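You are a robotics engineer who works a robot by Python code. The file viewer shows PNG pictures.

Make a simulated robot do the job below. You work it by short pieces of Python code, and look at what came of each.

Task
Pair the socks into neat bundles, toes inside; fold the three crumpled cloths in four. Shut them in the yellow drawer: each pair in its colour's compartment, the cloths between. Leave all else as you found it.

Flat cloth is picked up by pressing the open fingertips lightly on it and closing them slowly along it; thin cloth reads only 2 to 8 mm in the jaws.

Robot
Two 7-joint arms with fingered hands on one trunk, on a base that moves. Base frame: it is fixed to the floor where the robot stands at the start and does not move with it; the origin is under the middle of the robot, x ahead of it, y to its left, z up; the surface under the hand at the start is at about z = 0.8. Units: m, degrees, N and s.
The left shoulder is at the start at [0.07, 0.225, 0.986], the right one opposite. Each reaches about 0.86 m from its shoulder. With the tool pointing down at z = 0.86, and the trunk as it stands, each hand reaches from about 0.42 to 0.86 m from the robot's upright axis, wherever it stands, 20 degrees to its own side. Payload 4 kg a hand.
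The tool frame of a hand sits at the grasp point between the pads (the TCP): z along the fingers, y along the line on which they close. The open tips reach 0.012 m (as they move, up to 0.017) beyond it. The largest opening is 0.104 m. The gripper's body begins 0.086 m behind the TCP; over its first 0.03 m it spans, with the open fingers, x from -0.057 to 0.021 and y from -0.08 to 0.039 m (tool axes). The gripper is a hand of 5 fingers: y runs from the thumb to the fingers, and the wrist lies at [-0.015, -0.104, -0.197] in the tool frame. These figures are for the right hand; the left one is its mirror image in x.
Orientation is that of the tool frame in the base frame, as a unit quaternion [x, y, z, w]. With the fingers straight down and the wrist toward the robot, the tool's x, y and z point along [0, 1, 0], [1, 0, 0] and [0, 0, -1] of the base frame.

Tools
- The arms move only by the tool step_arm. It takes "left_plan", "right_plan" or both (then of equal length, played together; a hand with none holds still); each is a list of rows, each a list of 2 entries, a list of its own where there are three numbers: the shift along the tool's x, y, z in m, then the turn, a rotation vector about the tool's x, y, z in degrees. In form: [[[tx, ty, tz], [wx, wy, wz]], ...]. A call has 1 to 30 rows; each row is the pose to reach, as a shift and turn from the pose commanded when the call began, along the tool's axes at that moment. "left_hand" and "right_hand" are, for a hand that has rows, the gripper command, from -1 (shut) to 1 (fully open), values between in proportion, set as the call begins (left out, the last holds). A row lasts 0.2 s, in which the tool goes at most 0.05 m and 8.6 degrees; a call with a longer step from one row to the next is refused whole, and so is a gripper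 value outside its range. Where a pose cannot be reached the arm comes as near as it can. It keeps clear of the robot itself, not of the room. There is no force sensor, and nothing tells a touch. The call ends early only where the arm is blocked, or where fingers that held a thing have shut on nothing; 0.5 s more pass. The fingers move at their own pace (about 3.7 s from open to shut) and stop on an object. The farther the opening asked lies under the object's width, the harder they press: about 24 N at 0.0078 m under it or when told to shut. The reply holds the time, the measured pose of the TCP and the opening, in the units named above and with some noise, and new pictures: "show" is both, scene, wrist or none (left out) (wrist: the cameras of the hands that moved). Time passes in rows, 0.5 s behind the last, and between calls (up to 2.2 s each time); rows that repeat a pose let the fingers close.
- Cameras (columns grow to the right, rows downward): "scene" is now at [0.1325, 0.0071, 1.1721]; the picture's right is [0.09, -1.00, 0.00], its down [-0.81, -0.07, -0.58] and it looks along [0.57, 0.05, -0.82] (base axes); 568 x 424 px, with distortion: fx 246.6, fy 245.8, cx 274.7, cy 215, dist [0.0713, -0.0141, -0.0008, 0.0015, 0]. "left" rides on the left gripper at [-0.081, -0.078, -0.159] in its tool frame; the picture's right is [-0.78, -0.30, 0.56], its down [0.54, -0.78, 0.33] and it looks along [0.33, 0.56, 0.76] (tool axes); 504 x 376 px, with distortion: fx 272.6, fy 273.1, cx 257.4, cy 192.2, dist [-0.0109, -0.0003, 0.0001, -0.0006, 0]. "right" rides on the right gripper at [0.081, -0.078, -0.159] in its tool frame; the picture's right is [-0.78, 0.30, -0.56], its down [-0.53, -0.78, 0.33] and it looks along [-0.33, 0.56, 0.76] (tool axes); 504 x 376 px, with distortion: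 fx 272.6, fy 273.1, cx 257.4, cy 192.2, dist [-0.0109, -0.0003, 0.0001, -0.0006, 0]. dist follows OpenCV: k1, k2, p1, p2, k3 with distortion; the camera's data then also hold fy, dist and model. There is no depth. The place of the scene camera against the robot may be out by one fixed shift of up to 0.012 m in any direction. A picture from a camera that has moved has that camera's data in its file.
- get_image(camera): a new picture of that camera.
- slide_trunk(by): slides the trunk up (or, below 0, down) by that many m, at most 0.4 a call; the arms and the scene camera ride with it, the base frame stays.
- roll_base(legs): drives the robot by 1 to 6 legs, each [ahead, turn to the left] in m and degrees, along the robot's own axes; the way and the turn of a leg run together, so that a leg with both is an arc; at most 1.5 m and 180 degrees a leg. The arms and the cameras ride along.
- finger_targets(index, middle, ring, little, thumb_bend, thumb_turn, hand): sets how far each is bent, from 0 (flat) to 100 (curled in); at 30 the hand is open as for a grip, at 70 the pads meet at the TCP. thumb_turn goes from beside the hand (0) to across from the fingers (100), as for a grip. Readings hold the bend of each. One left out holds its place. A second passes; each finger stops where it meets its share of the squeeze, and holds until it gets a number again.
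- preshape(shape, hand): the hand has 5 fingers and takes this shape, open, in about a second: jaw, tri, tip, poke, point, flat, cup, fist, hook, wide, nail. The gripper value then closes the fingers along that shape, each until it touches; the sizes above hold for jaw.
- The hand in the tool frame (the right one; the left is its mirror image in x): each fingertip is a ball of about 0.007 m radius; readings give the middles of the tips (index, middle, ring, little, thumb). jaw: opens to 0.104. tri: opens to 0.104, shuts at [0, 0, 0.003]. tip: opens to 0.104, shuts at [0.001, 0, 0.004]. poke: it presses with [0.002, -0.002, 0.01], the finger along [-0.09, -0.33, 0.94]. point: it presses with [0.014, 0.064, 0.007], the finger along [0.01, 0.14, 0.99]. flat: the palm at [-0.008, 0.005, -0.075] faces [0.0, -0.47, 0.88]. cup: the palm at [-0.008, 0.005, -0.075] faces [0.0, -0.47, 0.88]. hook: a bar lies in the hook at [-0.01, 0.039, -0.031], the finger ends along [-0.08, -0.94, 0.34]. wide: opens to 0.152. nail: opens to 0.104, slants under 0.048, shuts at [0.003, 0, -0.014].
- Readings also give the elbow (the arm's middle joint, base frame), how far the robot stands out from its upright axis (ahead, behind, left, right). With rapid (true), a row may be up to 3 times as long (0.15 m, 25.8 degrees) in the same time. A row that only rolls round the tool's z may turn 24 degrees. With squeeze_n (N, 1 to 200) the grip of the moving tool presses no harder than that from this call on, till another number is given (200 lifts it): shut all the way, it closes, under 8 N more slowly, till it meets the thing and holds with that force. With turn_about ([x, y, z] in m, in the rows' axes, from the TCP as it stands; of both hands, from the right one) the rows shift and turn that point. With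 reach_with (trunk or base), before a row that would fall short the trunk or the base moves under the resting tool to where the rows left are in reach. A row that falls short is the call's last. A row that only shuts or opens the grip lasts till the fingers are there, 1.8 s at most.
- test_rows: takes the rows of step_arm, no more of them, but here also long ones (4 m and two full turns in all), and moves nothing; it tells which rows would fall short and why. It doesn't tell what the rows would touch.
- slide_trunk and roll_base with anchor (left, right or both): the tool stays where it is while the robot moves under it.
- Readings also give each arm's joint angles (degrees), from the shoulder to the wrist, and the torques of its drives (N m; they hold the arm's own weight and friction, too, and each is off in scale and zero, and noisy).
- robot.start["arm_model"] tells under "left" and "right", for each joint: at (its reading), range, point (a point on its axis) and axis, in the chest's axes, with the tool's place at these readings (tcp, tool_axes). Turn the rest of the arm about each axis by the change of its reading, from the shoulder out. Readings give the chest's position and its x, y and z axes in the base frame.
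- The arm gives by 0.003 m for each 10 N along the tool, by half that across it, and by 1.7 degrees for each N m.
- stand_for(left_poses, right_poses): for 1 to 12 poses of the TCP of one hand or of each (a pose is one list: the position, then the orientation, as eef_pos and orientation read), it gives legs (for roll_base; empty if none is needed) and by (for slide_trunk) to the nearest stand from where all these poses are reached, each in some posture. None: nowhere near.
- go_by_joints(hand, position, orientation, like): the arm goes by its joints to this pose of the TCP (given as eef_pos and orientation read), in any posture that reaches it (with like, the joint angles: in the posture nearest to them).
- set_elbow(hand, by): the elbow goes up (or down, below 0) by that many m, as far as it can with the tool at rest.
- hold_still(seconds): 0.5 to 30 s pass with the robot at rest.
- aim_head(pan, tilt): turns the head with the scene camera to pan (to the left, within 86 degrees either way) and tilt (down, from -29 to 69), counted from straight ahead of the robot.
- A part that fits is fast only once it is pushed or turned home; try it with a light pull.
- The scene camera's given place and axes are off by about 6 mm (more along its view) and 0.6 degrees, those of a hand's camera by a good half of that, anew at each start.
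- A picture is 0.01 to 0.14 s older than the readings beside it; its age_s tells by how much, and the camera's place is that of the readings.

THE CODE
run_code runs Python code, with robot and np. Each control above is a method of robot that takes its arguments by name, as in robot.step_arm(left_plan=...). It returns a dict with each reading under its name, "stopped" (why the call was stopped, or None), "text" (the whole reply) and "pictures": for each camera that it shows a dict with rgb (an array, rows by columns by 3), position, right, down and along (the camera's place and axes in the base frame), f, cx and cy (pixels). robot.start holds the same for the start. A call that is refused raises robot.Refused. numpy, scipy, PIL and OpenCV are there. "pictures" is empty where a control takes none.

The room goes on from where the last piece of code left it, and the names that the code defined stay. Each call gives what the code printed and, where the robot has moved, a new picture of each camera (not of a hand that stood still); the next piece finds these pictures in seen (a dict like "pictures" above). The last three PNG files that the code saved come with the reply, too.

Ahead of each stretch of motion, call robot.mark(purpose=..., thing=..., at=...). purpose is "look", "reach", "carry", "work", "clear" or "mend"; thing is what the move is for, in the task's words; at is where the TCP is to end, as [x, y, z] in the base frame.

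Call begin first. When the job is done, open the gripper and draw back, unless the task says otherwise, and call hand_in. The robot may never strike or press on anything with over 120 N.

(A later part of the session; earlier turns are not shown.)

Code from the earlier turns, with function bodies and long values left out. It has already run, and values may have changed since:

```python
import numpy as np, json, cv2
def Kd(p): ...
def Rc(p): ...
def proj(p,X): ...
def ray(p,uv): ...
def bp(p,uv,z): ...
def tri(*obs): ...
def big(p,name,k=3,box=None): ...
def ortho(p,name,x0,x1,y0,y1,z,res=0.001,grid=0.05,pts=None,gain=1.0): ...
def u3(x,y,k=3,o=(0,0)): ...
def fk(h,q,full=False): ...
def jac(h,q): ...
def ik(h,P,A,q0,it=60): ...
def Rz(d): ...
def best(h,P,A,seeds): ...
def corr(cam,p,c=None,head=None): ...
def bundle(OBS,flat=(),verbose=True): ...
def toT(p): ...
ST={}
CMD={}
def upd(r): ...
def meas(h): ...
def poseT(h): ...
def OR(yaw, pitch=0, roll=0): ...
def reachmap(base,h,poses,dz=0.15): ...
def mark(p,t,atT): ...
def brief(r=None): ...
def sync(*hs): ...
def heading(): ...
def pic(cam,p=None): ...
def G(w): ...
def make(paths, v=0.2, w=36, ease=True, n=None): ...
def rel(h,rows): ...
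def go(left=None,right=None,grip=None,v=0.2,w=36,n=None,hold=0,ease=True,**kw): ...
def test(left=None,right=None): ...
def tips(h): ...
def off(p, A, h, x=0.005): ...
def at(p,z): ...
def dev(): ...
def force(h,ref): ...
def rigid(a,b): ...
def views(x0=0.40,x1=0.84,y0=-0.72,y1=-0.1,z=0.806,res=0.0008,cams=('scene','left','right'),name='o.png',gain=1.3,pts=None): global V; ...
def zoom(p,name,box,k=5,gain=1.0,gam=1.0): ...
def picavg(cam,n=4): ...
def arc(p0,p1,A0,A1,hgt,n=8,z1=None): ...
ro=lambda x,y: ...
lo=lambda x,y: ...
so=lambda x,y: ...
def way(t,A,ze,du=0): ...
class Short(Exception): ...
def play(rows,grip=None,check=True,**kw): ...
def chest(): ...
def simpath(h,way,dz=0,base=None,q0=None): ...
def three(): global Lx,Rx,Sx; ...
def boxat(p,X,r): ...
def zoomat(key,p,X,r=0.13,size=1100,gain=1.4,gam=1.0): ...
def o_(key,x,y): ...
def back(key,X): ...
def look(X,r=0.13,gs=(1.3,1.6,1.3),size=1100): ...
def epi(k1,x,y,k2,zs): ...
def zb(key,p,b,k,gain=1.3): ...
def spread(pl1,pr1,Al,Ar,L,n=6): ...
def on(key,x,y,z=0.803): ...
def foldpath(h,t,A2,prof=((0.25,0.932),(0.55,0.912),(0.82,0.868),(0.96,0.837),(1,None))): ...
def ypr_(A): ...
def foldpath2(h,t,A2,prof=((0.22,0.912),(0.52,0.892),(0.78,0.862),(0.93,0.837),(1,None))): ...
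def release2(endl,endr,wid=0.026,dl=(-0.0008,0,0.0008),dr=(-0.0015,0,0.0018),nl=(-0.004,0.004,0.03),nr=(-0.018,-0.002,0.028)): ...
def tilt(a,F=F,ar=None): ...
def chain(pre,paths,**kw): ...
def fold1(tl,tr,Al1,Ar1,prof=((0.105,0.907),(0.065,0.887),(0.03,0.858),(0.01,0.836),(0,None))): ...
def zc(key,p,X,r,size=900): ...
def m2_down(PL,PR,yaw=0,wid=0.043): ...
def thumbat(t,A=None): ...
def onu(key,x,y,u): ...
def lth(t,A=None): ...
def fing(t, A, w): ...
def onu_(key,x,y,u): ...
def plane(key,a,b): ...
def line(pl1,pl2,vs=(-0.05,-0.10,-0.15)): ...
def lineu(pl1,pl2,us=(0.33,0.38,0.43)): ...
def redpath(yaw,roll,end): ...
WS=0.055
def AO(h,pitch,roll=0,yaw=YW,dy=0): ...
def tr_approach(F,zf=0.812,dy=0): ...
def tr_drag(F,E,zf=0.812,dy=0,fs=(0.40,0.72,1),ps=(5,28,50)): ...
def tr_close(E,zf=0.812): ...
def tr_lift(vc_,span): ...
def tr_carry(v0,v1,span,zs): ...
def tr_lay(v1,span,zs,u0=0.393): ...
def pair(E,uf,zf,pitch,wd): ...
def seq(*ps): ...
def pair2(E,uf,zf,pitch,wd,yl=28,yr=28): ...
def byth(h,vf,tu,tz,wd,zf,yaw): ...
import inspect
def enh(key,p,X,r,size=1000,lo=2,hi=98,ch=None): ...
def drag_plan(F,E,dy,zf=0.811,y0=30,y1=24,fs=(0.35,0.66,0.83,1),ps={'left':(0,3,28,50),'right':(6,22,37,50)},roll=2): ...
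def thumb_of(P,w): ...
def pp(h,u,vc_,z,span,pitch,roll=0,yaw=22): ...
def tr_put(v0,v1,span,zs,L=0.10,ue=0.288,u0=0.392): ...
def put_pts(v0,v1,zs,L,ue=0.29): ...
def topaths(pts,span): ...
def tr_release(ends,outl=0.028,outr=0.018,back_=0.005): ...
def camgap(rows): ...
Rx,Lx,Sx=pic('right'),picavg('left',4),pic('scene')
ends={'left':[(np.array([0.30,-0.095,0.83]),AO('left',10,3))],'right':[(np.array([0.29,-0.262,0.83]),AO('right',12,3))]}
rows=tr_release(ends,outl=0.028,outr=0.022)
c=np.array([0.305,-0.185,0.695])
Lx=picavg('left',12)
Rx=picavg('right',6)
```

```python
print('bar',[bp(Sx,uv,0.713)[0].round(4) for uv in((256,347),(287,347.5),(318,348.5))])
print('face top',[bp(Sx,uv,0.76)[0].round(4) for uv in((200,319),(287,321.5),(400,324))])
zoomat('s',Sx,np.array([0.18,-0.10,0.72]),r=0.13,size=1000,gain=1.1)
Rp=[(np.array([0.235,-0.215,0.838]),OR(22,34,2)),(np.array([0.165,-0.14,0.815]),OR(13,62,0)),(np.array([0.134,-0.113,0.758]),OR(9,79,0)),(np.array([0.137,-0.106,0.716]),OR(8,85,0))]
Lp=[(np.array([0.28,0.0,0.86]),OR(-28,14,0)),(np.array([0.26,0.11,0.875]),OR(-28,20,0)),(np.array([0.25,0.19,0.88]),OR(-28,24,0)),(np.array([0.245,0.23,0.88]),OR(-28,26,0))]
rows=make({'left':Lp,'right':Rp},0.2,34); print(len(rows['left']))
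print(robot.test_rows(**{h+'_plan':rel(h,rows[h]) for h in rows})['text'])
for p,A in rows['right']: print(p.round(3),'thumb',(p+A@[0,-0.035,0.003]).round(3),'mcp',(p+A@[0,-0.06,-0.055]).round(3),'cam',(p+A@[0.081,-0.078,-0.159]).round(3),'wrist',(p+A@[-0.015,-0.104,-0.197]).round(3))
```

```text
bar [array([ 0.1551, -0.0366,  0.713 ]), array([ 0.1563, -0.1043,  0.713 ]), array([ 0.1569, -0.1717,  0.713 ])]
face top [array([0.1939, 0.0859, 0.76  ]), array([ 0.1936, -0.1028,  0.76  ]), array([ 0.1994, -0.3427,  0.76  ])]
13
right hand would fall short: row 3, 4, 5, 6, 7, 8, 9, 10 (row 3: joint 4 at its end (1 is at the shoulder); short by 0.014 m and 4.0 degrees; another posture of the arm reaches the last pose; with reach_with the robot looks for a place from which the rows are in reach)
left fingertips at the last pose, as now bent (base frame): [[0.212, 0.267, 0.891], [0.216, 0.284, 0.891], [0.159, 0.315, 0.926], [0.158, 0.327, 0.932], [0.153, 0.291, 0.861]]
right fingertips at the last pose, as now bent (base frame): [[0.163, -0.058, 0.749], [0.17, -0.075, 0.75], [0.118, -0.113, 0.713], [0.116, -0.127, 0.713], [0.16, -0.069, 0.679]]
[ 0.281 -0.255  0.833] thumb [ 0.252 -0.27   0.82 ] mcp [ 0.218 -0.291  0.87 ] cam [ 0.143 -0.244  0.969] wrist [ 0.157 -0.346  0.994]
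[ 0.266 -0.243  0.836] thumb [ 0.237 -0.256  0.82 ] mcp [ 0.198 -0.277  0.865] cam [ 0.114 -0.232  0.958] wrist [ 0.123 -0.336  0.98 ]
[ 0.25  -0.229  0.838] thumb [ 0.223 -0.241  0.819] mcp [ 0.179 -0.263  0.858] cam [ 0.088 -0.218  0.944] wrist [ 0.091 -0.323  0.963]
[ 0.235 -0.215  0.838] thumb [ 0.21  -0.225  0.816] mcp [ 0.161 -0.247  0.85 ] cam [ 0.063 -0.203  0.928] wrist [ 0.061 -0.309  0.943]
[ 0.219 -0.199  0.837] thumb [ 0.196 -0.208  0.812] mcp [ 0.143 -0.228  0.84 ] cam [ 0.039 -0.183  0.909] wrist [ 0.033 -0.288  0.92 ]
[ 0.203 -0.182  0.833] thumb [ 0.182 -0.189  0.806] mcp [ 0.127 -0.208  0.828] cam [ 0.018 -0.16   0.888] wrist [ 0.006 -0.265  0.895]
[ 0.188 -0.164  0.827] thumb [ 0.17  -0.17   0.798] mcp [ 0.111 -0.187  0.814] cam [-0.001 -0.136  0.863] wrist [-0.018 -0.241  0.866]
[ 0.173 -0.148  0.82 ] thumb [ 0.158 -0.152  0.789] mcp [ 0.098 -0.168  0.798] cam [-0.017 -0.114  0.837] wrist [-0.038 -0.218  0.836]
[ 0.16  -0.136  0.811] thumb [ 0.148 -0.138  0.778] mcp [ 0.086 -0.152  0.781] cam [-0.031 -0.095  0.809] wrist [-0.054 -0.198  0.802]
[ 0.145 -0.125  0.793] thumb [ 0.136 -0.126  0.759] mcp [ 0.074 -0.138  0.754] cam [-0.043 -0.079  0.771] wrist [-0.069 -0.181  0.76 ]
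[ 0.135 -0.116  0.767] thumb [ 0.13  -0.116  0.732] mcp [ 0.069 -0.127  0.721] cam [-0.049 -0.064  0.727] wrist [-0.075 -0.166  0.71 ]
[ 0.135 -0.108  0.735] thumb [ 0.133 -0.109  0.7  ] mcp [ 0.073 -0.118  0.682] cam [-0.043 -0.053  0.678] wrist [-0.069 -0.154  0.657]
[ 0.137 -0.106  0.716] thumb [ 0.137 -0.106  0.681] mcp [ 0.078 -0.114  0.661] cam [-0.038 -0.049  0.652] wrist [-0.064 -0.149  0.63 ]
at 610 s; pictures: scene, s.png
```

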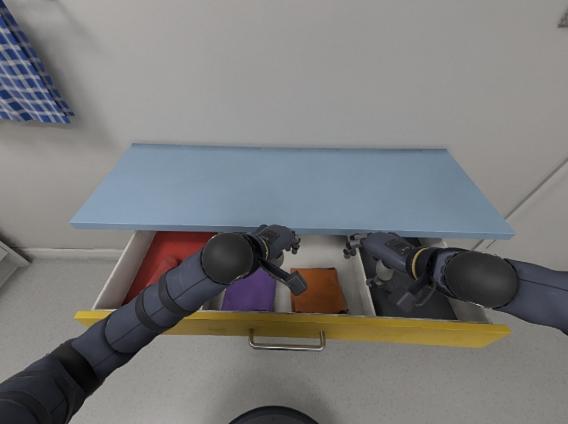

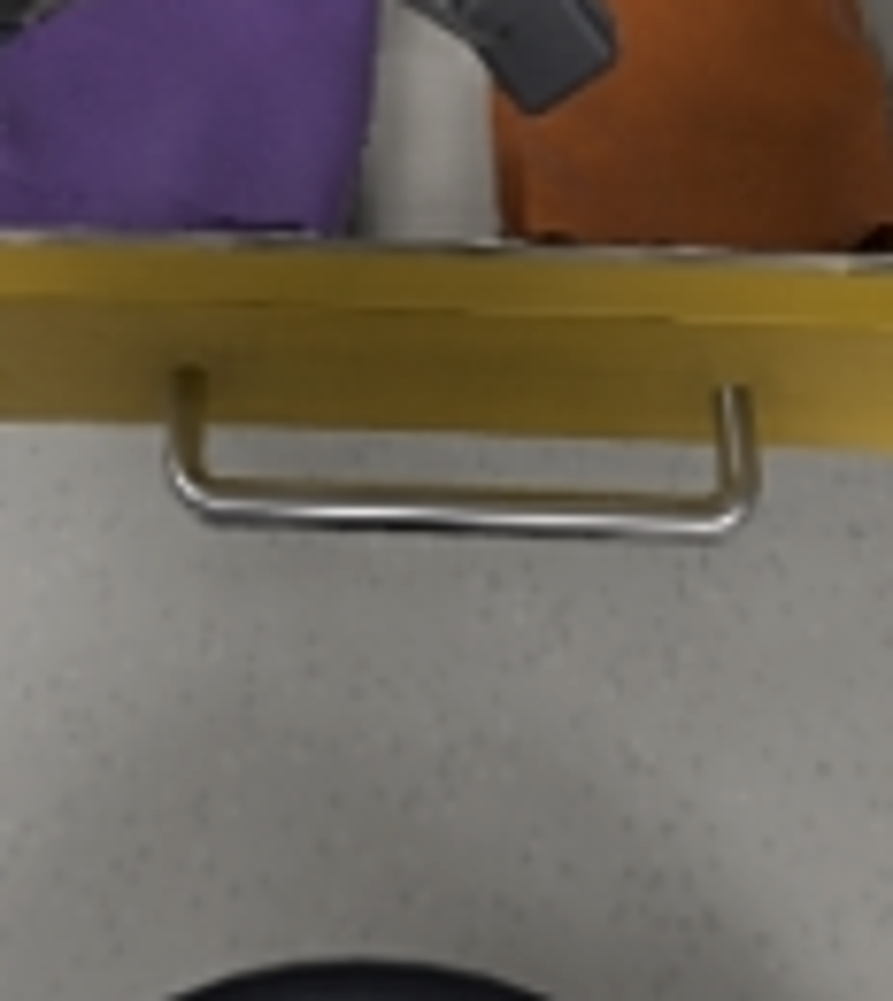

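```python
Rp=[(np.array([0.295,-0.195,0.832]),OR(20,35,2)),(np.array([0.262,-0.138,0.83]),OR(12,58,0)),(np.array([0.168,-0.113,0.812]),OR(9,73,0)),(np.array([0.135,-0.108,0.757]),OR(8,82,0)),(np.array([0.137,-0.106,0.716]),OR(8,85,0))]
Lp=[(np.array([0.295,0.01,0.85]),OR(-28,16,0)),(np.array([0.29,0.11,0.865]),OR(-28,22,0)),(np.array([0.285,0.19,0.875]),OR(-28,27,0)),(np.array([0.282,0.23,0.88]),OR(-28,30,0)),(np.array([0.28,0.25,0.88]),OR(-28,31,0))]
rows=make({'left':Lp,'right':Rp},0.2,34); print(len(rows['left']))
print(robot.test_rows(**{h+'_plan':rel(h,rows[h]) for h in rows})['text'])
for p,A in rows['right']: print(p.round(3),'thumb',(p+A@[0,-0.028,0.003]).round(3),'mcp',(p+A@[0,-0.055,-0.055]).round(3),'cam',(p+A@[0.081,-0.078,-0.159]).round(3),'wrist',(p+A@[-0.015,-0.104,-0.197]).round(3))
print(camgap(rows))
```

```text
14
every row is in reach
left fingertips at the last pose, as now bent (base frame): [[0.24, 0.295, 0.894], [0.244, 0.312, 0.894], [0.185, 0.344, 0.923], [0.183, 0.356, 0.929], [0.183, 0.318, 0.859]]
right fingertips at the last pose, as now bent (base frame): [[0.163, -0.058, 0.749], [0.17, -0.075, 0.75], [0.118, -0.113, 0.713], [0.116, -0.127, 0.713], [0.16, -0.069, 0.679]]
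[ 0.292 -0.252  0.831] thumb [ 0.268 -0.263  0.82 ] mcp [ 0.233 -0.284  0.869] cam [ 0.153 -0.239  0.967] wrist [ 0.167 -0.342  0.992]
[ 0.294 -0.233  0.831] thumb [ 0.271 -0.244  0.818] mcp [ 0.23  -0.265  0.862] cam [ 0.143 -0.221  0.954] wrist [ 0.151 -0.324  0.976]
[ 0.295 -0.216  0.832] thumb [ 0.273 -0.225  0.816] mcp [ 0.227 -0.246  0.855] cam [ 0.133 -0.201  0.939] wrist [ 0.135 -0.306  0.958]
[ 0.295 -0.199  0.832] thumb [ 0.275 -0.206  0.814] mcp [ 0.224 -0.227  0.847] cam [ 0.124 -0.182  0.924] wrist [ 0.12  -0.288  0.938]
[ 0.293 -0.183  0.832] thumb [ 0.275 -0.189  0.812] mcp [ 0.22  -0.208  0.839] cam [ 0.115 -0.161  0.906] wrist [ 0.105 -0.266  0.917]
[ 0.287 -0.167  0.832] thumb [ 0.27  -0.172  0.809] mcp [ 0.212 -0.189  0.831] cam [ 0.103 -0.139  0.888] wrist [ 0.087 -0.244  0.895]
[ 0.276 -0.152  0.831] thumb [ 0.262 -0.156  0.807] mcp [ 0.202 -0.171  0.822] cam [ 0.089 -0.117  0.869] wrist [ 0.068 -0.222  0.872]
[ 0.263 -0.139  0.83 ] thumb [ 0.251 -0.142  0.805] mcp [ 0.189 -0.155  0.813] cam [ 0.074 -0.097  0.85 ] wrist [ 0.049 -0.201  0.848]
[ 0.235 -0.127  0.827] thumb [ 0.225 -0.129  0.801] mcp [ 0.162 -0.141  0.803] cam [ 0.045 -0.081  0.829] wrist [ 0.019 -0.184  0.823]
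[ 0.191 -0.117  0.819] thumb [ 0.184 -0.119  0.792] mcp [ 0.121 -0.129  0.788] cam [ 0.004 -0.068  0.803] wrist [-0.024 -0.17   0.793]
[ 0.16  -0.112  0.806] thumb [ 0.155 -0.112  0.778] mcp [ 0.093 -0.122  0.768] cam [-0.025 -0.058  0.773] wrist [-0.053 -0.16   0.758]
[ 0.137 -0.109  0.771] thumb [ 0.136 -0.109  0.743] mcp [ 0.074 -0.118  0.726] cam [-0.042 -0.053  0.722] wrist [-0.07  -0.154  0.703]
[ 0.135 -0.107  0.734] thumb [ 0.135 -0.107  0.706] mcp [ 0.075 -0.115  0.685] cam [-0.041 -0.05   0.673] wrist [-0.068 -0.15   0.652]
[ 0.137 -0.106  0.716] thumb [ 0.138 -0.106  0.688] mcp [ 0.078 -0.114  0.666] cam [-0.038 -0.049  0.652] wrist [-0.064 -0.149  0.63 ]
[0.147, 0.158, 0.17, 0.182, 0.195, 0.209, 0.225, 0.244, 0.275, 0.317, 0.358, 0.407, 0.447, 0.464]
at 610 s; pictures: scene
```

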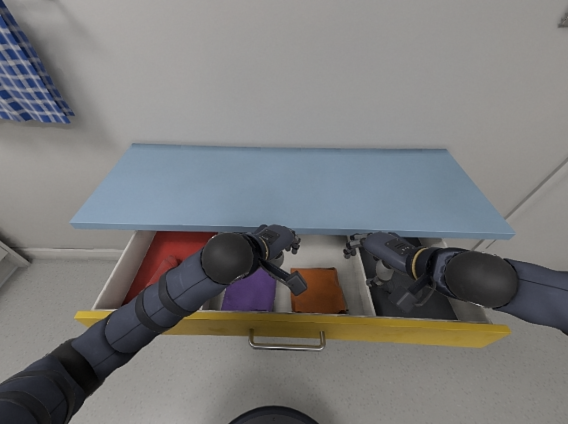

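```python
Rp[3]=(np.array([0.131,-0.108,0.757]),OR(8,82,0)); Rp[4]=(np.array([0.134,-0.106,0.715]),OR(8,85,0))
rows=make({'left':Lp,'right':Rp},0.19,33)
mark('reach','yellow drawer',[0.163,-0.106,0.713])
play(rows,{'right':0.04})
brief(); three(); print(tips('right').round(4))
zoomat('r',Rx,np.array([0.165,-0.10,0.713]),r=0.08,size=900,gain=1.3)
zoomat('s',Sx,np.array([0.28,0.18,0.70]),r=0.16,size=900,gain=1.3)
zoomat('l',Lx,np.array([0.30,0.20,0.70]),r=0.14,size=900,gain=1.5)
```

```text
left [0.2809 0.2501 0.8795] ypr [-28.1  30.9   0. ] w 0.0538 q [-65, 74, 46, 127, 90, -11, -19]
right [ 0.1353 -0.1057  0.715 ] ypr [ 7.5 85.   0.4] w 0.0397 q [5, 21, -94, 82, -117, -102, 117]
t 614.5 stopped None
[[ 0.1406 -0.0959  0.7413]
 [ 0.1432 -0.1133  0.7413]
 [ 0.0838 -0.1384  0.7122]
 [ 0.0787 -0.1508  0.7124]
 [ 0.136  -0.1063  0.6875]]
at 615 s; pictures: scene, right, left, r.png, s.png, l.png
```

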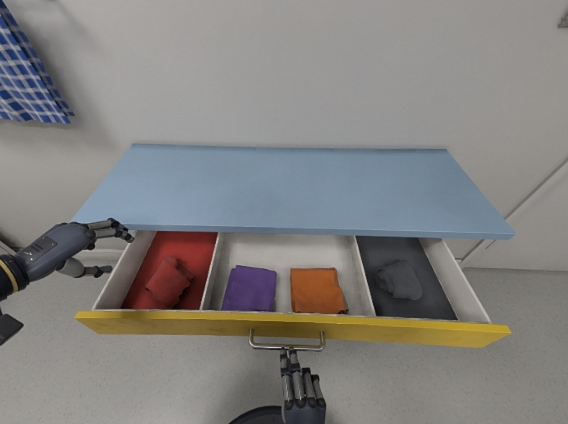

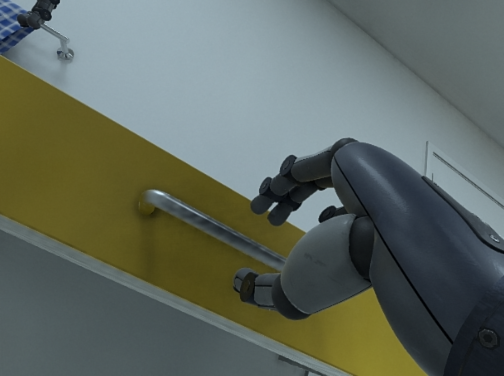

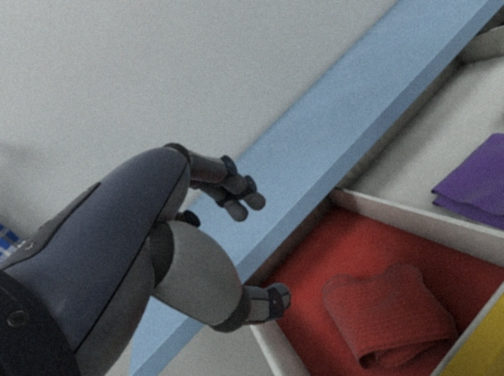

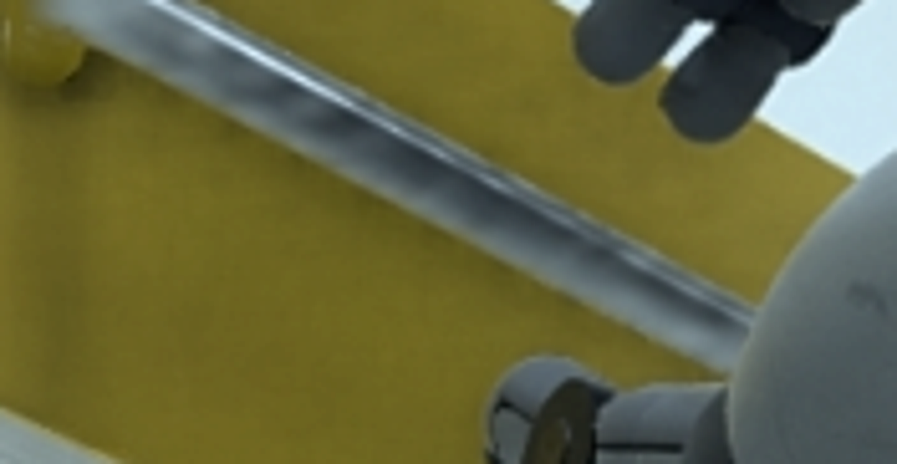

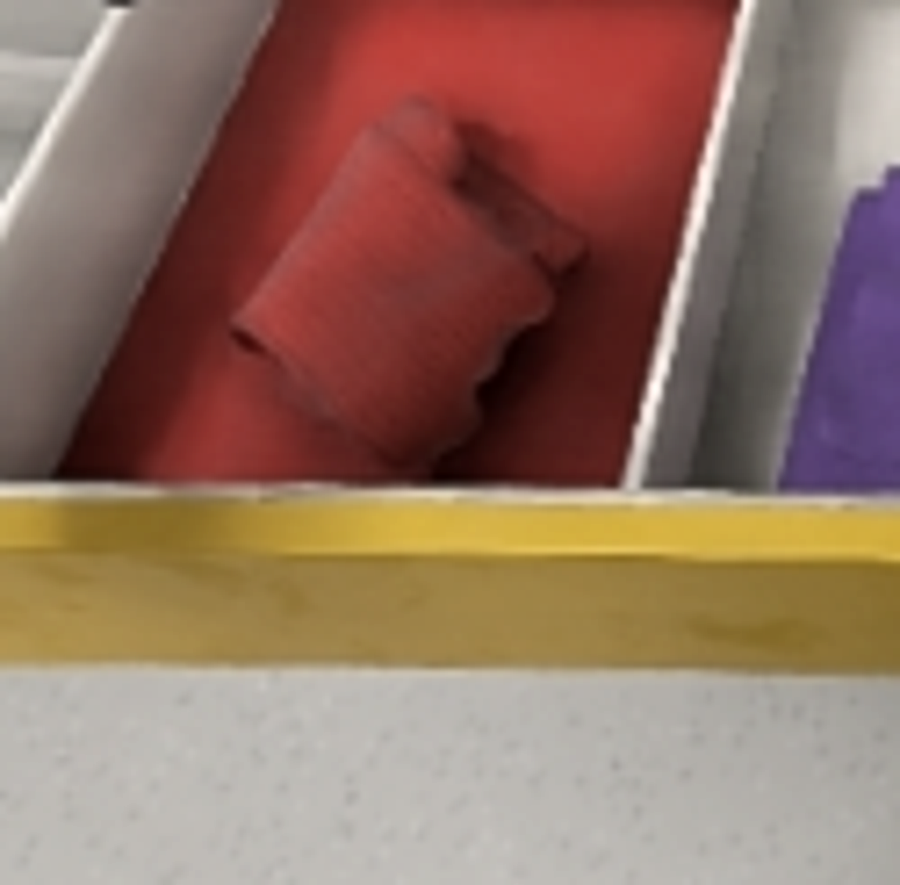

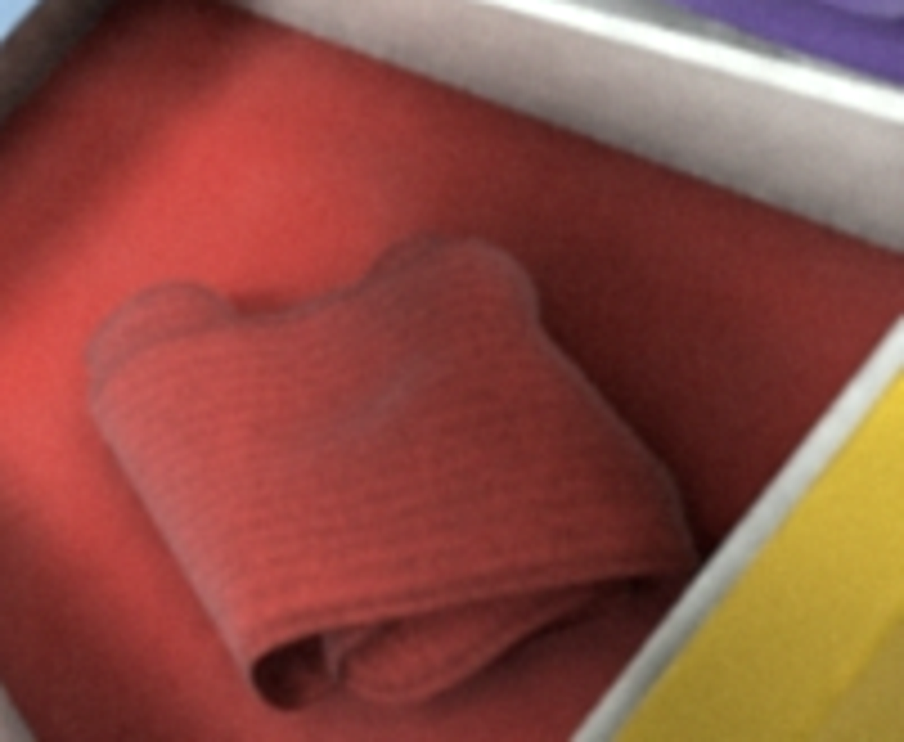

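```python
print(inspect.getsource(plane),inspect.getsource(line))
def pl_(p,a,b):
    n=np.cross(ray(p,a)[0],ray(p,b)[0]); n/=np.linalg.norm(n); return n,n@p['position']
n1,d1=pl_(Rx,o_('r',150,35)[1],o_('r',720,333)[1]); n2,d2=pl_(Sx,(262,347),(312,348.4))
for vv in(-0.05,-0.106,-0.15):
    print(vv,np.linalg.solve([n1[[0,2]],n2[[0,2]]],[d1-n1[1]*vv,d2-n2[1]*vv]).round(4))
print({k:[j['range'] for j in v_['joints']] if isinstance(v_,dict) and 'joints' in v_ else None for k,v_ in robot.start['arm_model'].items()})
test(right=[((u,-0.106,0.713),OR(8,85,0)) for u in np.linspace(0.16,0.46,11)])
```

```text
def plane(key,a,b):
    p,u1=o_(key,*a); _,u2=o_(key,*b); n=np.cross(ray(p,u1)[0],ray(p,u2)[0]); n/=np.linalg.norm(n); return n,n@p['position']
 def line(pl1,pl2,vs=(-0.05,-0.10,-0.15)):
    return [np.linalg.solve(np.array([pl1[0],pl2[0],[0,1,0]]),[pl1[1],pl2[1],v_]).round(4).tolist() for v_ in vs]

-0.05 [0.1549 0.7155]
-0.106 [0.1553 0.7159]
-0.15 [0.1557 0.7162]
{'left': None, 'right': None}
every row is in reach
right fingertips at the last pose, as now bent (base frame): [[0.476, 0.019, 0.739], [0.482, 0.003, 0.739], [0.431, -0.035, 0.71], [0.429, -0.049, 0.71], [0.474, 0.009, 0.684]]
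at 615 s; pictures: scene
```

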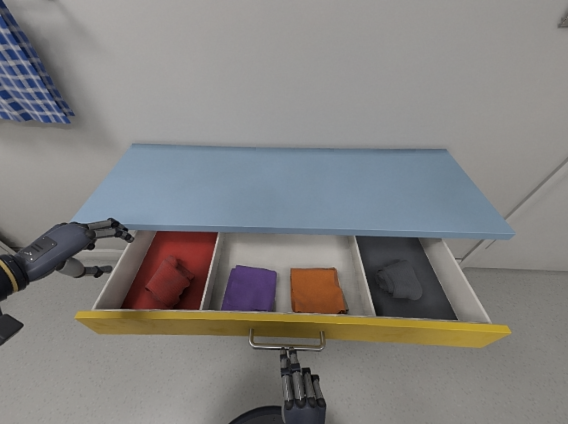

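```python
AH2=OR(8,85,0)
rows={'right':[(np.array([u,-0.106,0.714]),AH2) for u in(0.146,0.155,0.157,0.157,0.157,0.157)]}
mark('reach','yellow drawer',[0.157,-0.106,0.714])
play(rows,{'right':0},squeeze_n=200)
brief(); print(tips('right').round(4))
if ST['right_gripper_width']>0.004:
    us=0.157+np.cumsum([0.003,0.007,0.012,0.016]+[0.019]*9+[0.016,0.011,0.006])
    mark('work','yellow drawer',[0.435,-0.106,0.7135])
    play({'right':[(np.array([u,-0.106,0.7135]),AH2) for u in us]})
    brief(); print(CMD['right'][0],tips('right').round(4), ST['right_joint torques'])
three()
p=poseT('right')[0]
zoomat('r',Rx,p,r=0.08,size=900,gain=1.4)
zoomat('s',Sx,p,r=0.14,size=900,gain=1.2)
```

```text
left [0.281  0.2501 0.8793] ypr [-28.   30.7  -0. ] w 0.0538 q [-65, 74, 46, 127, 90, -11, -19]
right [ 0.1592 -0.1061  0.7134] ypr [ 8.3 85.  -0.3] w 0.0035 q [7, 21, -93, 82, -115, -100, 119]
t 616.2 stopped None
[[ 0.1636 -0.0962  0.7233]
 [ 0.1653 -0.1143  0.7227]
 [ 0.1078 -0.1389  0.7106]
 [ 0.1026 -0.1513  0.7108]
 [ 0.1614 -0.1056  0.7036]]
at 616 s; pictures: scene, right, r.png, s.png
```

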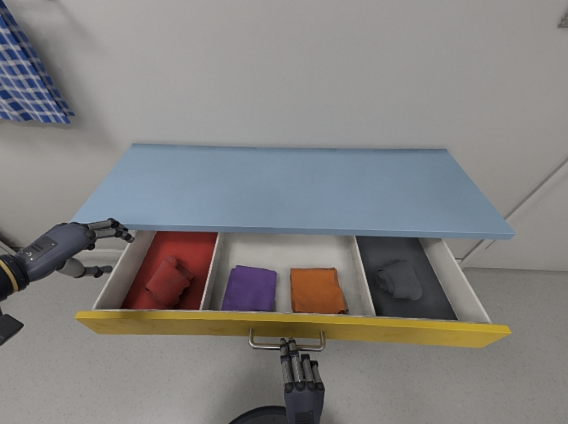

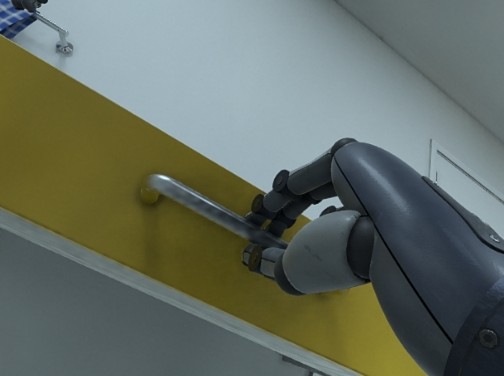

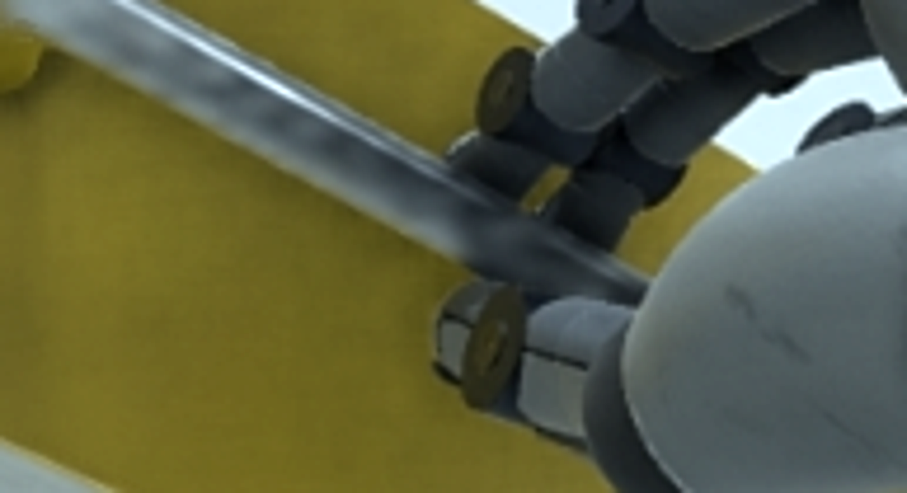

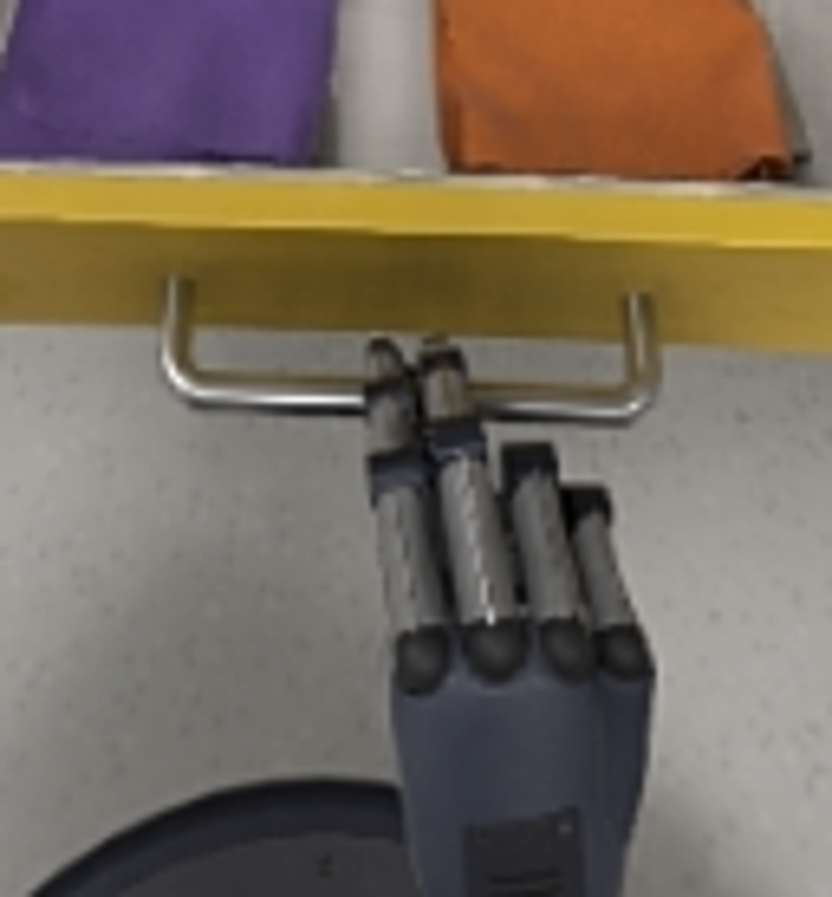

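```python
us=0.157+np.cumsum([0.003,0.007,0.012,0.016]+[0.019]*9+[0.016,0.011,0.006])
mark('work','yellow drawer',[0.44,-0.106,0.7135])
play({'right':[(np.array([u,-0.106,0.7135]),AH2) for u in us]})
brief(); print(CMD['right'][0],tips('right').round(4), ST['right_joint torques'])
three()
p=poseT('right')[0]
zoomat('r',Rx,p,r=0.08,size=900,gain=1.4)
zoomat('s',Sx,p,r=0.14,size=900,gain=1.2)
```

```text
left [0.28   0.2502 0.8802] ypr [-27.9  30.9   0.1] w 0.0538 q [-65, 74, 46, 127, 90, -11, -19]
right [ 0.395  -0.1054  0.7114] ypr [ 6.2 85.3  2. ] w 0.0 q [26, 12, -82, 57, -103, -84, 140]
t 619.9 stopped None
[ 0.399  -0.106   0.7135] [[ 0.3956 -0.0947  0.7107]
 [ 0.3952 -0.1164  0.7095]
 [ 0.3343 -0.1393  0.7121]
 [ 0.331  -0.1521  0.7115]
 [ 0.3943 -0.1054  0.7132]] [15.88, -1.39, 5.33, 3.54, -0.22, -0.68, -0.12]
at 620 s; pictures: scene, right, r.png, s.png
```

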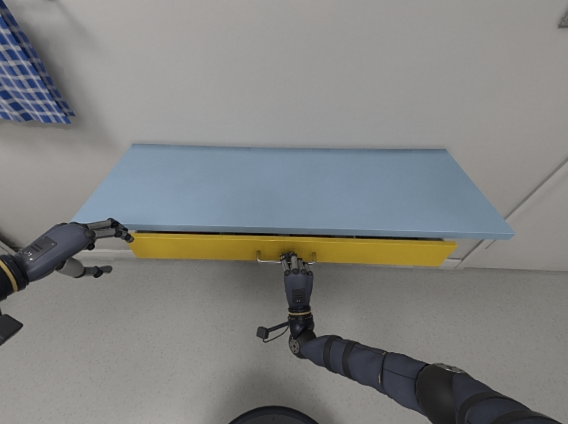

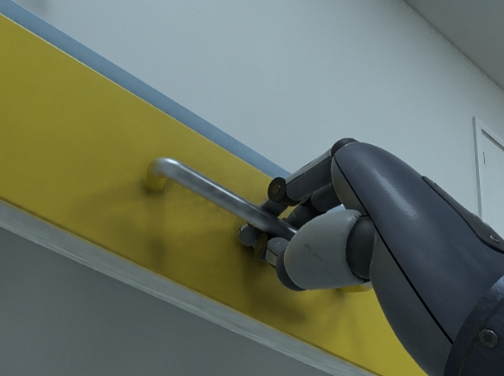

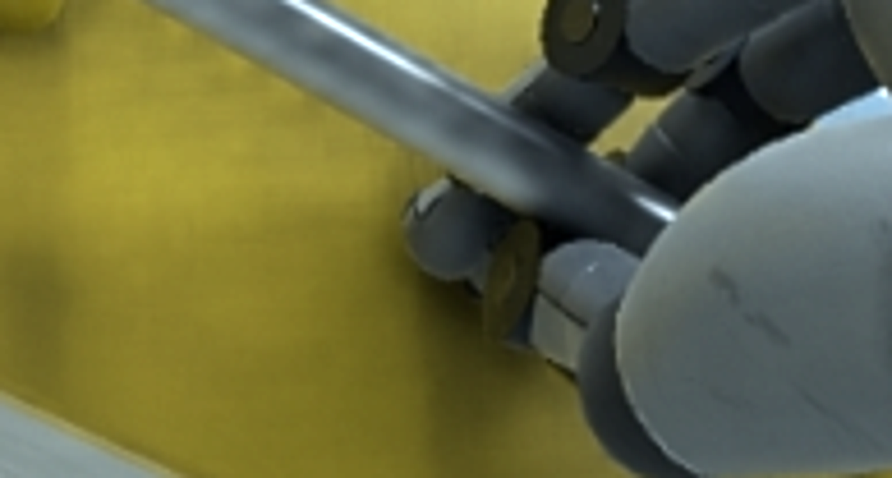

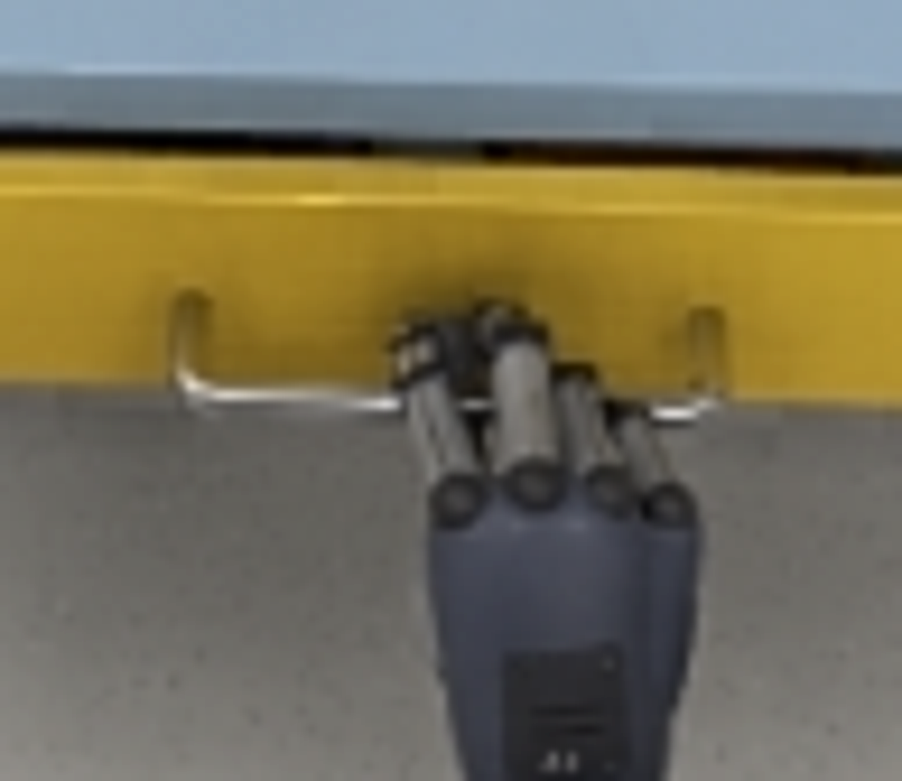

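```python
print('face top',[on('s',x,y,0.76).round(4) for x,y in((100,197),(450,207),(800,216))])
us=0.399+np.cumsum([0.005,0.010,0.013,0.013,0.012,0.009,0.006,0.004])
print(us)
mark('work','yellow drawer',[us[-1],-0.106,0.7125])
play({'right':[(np.array([u,-0.106,0.7125]),AH2) for u in us]})
brief(); print(CMD['right'][0],tips('right').round(4), ST['right_joint torques'])
three()
p=poseT('right')[0]
zoomat('r',Rx,p,r=0.14,size=900,gain=1.6)
zoomat('s',Sx,p,r=0.14,size=900,gain=1.2)
```

```text
face top [array([0.4117, 0.0042, 0.76  ]), array([ 0.4115, -0.1012,  0.76  ]), array([ 0.4118, -0.2057,  0.76  ])]
[0.404 0.414 0.427 0.44  0.452 0.461 0.467 0.471]
left [0.2777 0.2499 0.8815] ypr [-28.1  31.    0.2] w 0.0538 q [-65, 74, 46, 127, 90, -11, -19]
right [ 0.4573 -0.1044  0.7114] ypr [ 5.6 85.7  2.9] w 0.0006 q [32, 5, -81, 39, -102, -82, 150]
t 621.9 stopped None
[ 0.471  -0.106   0.7125] [[ 0.4572 -0.0943  0.7106]
 [ 0.4579 -0.1154  0.7071]
 [ 0.3959 -0.1388  0.7119]
 [ 0.3936 -0.1515  0.7111]
 [ 0.4571 -0.1048  0.7129]] [25.16, -0.93, 7.03, 0.22, 1.51, 1.13, -0.35]
at 622 s; pictures: scene, right, r.png, s.png
```

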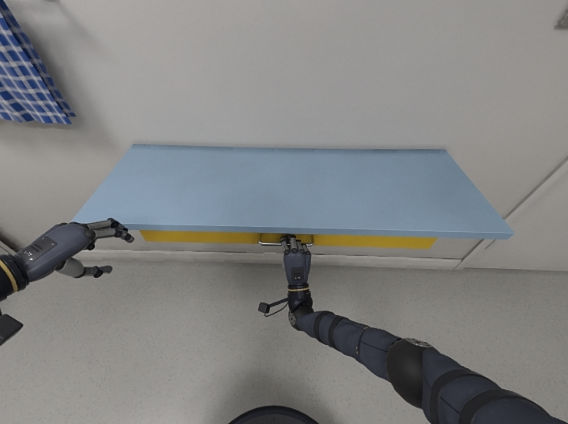

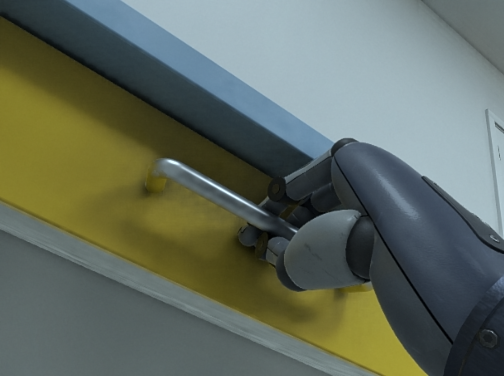

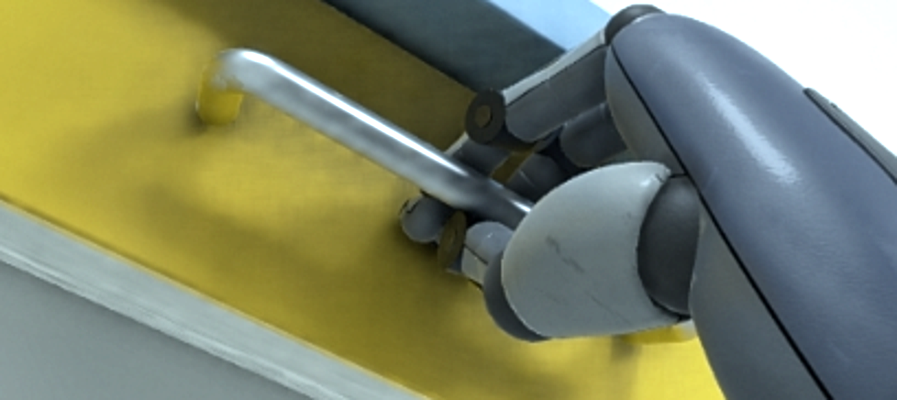

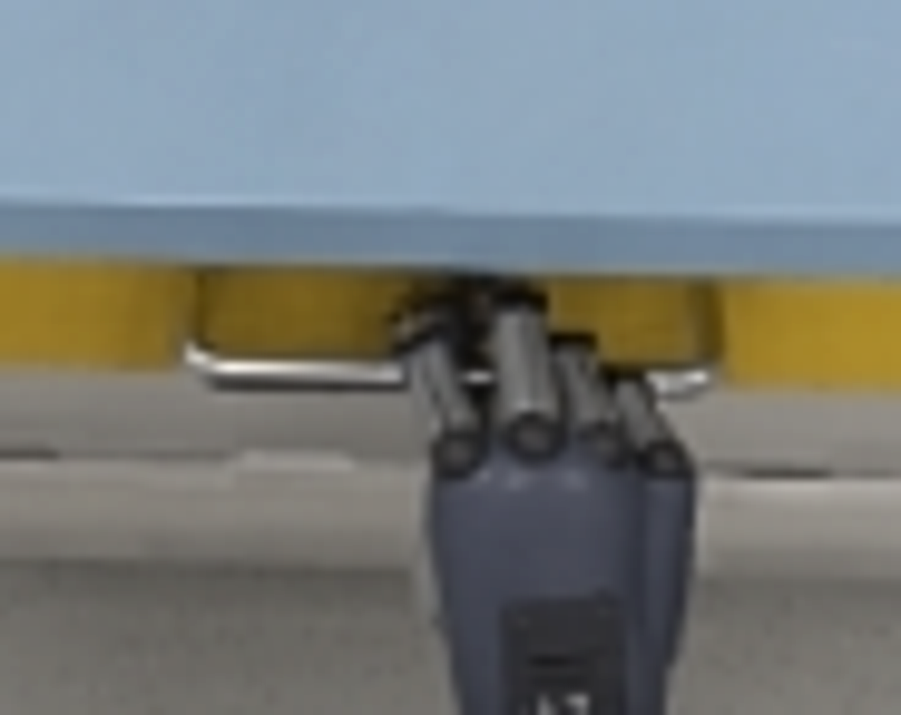

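```python
mark('clear','yellow drawer',[0.30,-0.20,0.74])
play({'right':[(np.array([u,-0.106,0.7125]),AH2) for u in(0.461,0.455,0.453,0.452,0.452,0.451)]},{'right':0.036})
brief(); t=tips('right'); print(t.round(4))
gap=min(t[0,2],t[1,2])-t[4,2]-0.014; print('gap',gap, t[4,2]+0.007, min(t[0,2],t[1,2])-0.007)
assert t[4,2]+0.007<0.705 and min(t[0,2],t[1,2])-0.007>0.722
rows=make({'right':[(np.array([0.40,-0.109,0.713]),AH2),(np.array([0.30,-0.20,0.735]),OR(14,72,0))]},0.17,30)
rows['left']=[CMD['left']]*len(rows['right'])
play(rows,{'left':0.104,'right':0.104})
brief(); three()
zoomat('r',Rx,np.array([0.46,-0.05,0.71]),r=0.2,size=1000,gain=1.6)
zoomat('s',Sx,np.array([0.45,-0.1,0.72]),r=0.14,size=900,gain=1.2)
```

```text
left [0.2808 0.25   0.8798] ypr [-28.1  30.7  -0. ] w 0.0538 q [-65, 74, 46, 127, 90, -11, -19]
right [ 0.4513 -0.1076  0.7106] ypr [ 6.9 85.1  0.9] w 0.0362 q [31, 7, -81, 44, -102, -82, 147]
t 623.5 stopped None
[[ 0.4558 -0.0978  0.7358]
 [ 0.4576 -0.1152  0.7341]
 [ 0.3993 -0.1405  0.7097]
 [ 0.3943 -0.1528  0.7078]
 [ 0.4516 -0.107   0.6846]]
gap 0.03555997439886795 0.6915644688864306 0.7271244432852986
left [0.2807 0.2501 0.8798] ypr [-28.1  30.9   0. ] w 0.0979 q [-65, 74, 46, 127, 90, -11, -19]
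right [ 0.3011 -0.1996  0.7348] ypr [14.1 72.1 -0.1] w 0.0979 q [19, 42, -85, 98, -97, -76, 129]
t 625.3 stopped None
at 628 s; pictures: scene, right, left, r.png, s.png
```

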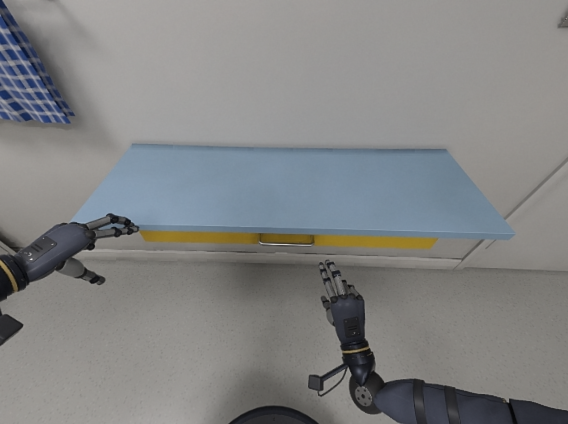

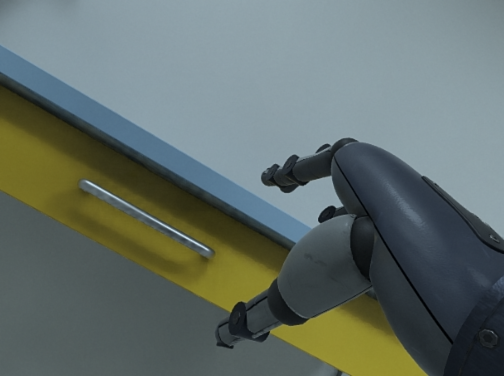

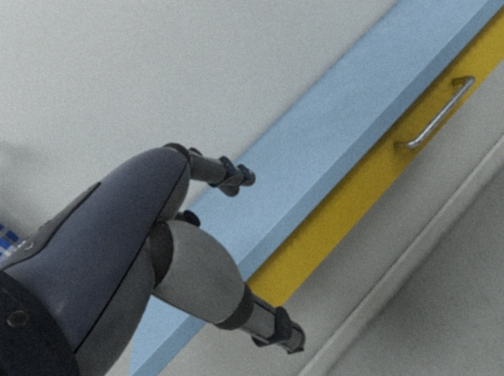

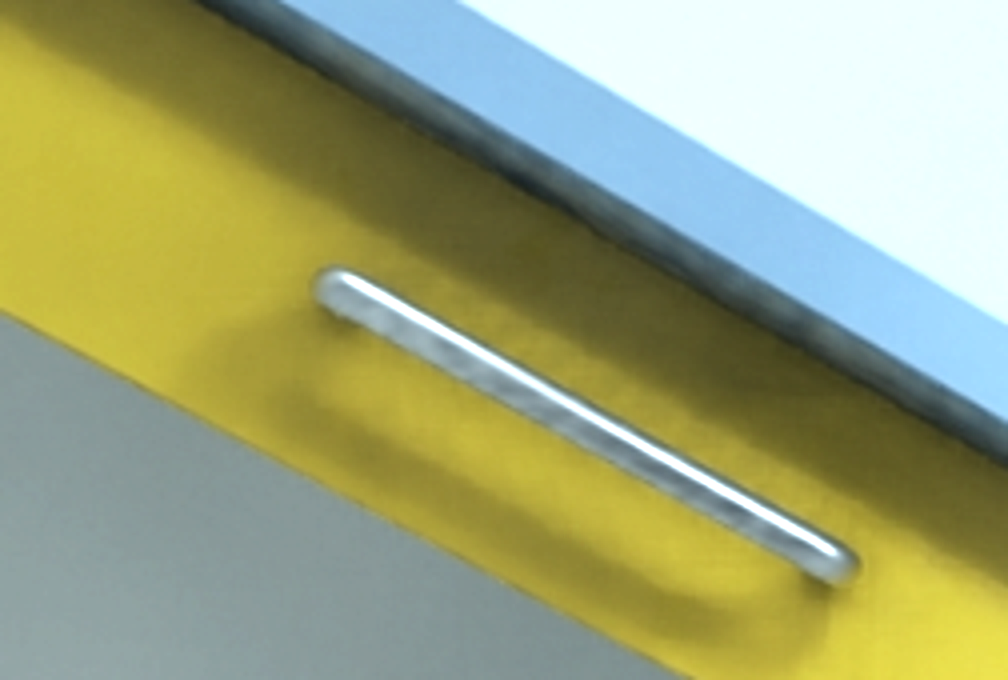

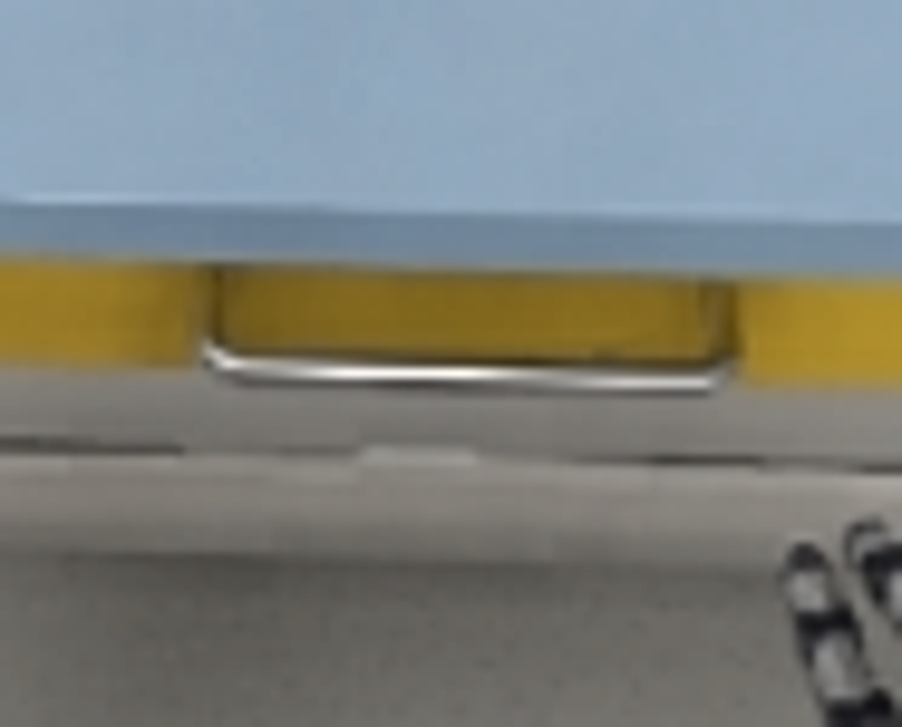

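```python
pr=plane('r',(380,312),(800,550)); ps=plane('s',(260,374),(680,385))
print('bar now',line(pr,ps))
n=np.cross(ray(Lx,(418,140))[0],ray(Lx,(468,87))[0]); n/=np.linalg.norm(n)
print('bar now (hand cams)',line(pr,(n,n@Lx['position'])),' start: u 0.435, z 0.713')
print(tips('left').round(3),tips('right').round(3))
```

```text
bar now [[0.4304, -0.05, 0.7165], [0.431, -0.1, 0.7158], [0.4317, -0.15, 0.7151]]
bar now (hand cams) [[0.4324, -0.05, 0.7166], [0.4321, -0.1, 0.7158], [0.4317, -0.15, 0.7151]]  start: u 0.435, z 0.713
[[0.322 0.218 0.907]
 [0.331 0.232 0.907]
 [0.263 0.288 0.924]
 [0.264 0.301 0.929]
 [0.236 0.274 0.848]] [[ 0.319 -0.185  0.786]
 [ 0.325 -0.203  0.79 ]
 [ 0.254 -0.237  0.745]
 [ 0.25  -0.251  0.746]
 [ 0.285 -0.204  0.678]]
at 628 s; pictures: none, as the robot has not moved
```

Request:
hand_in()

```text
Handed in.
```

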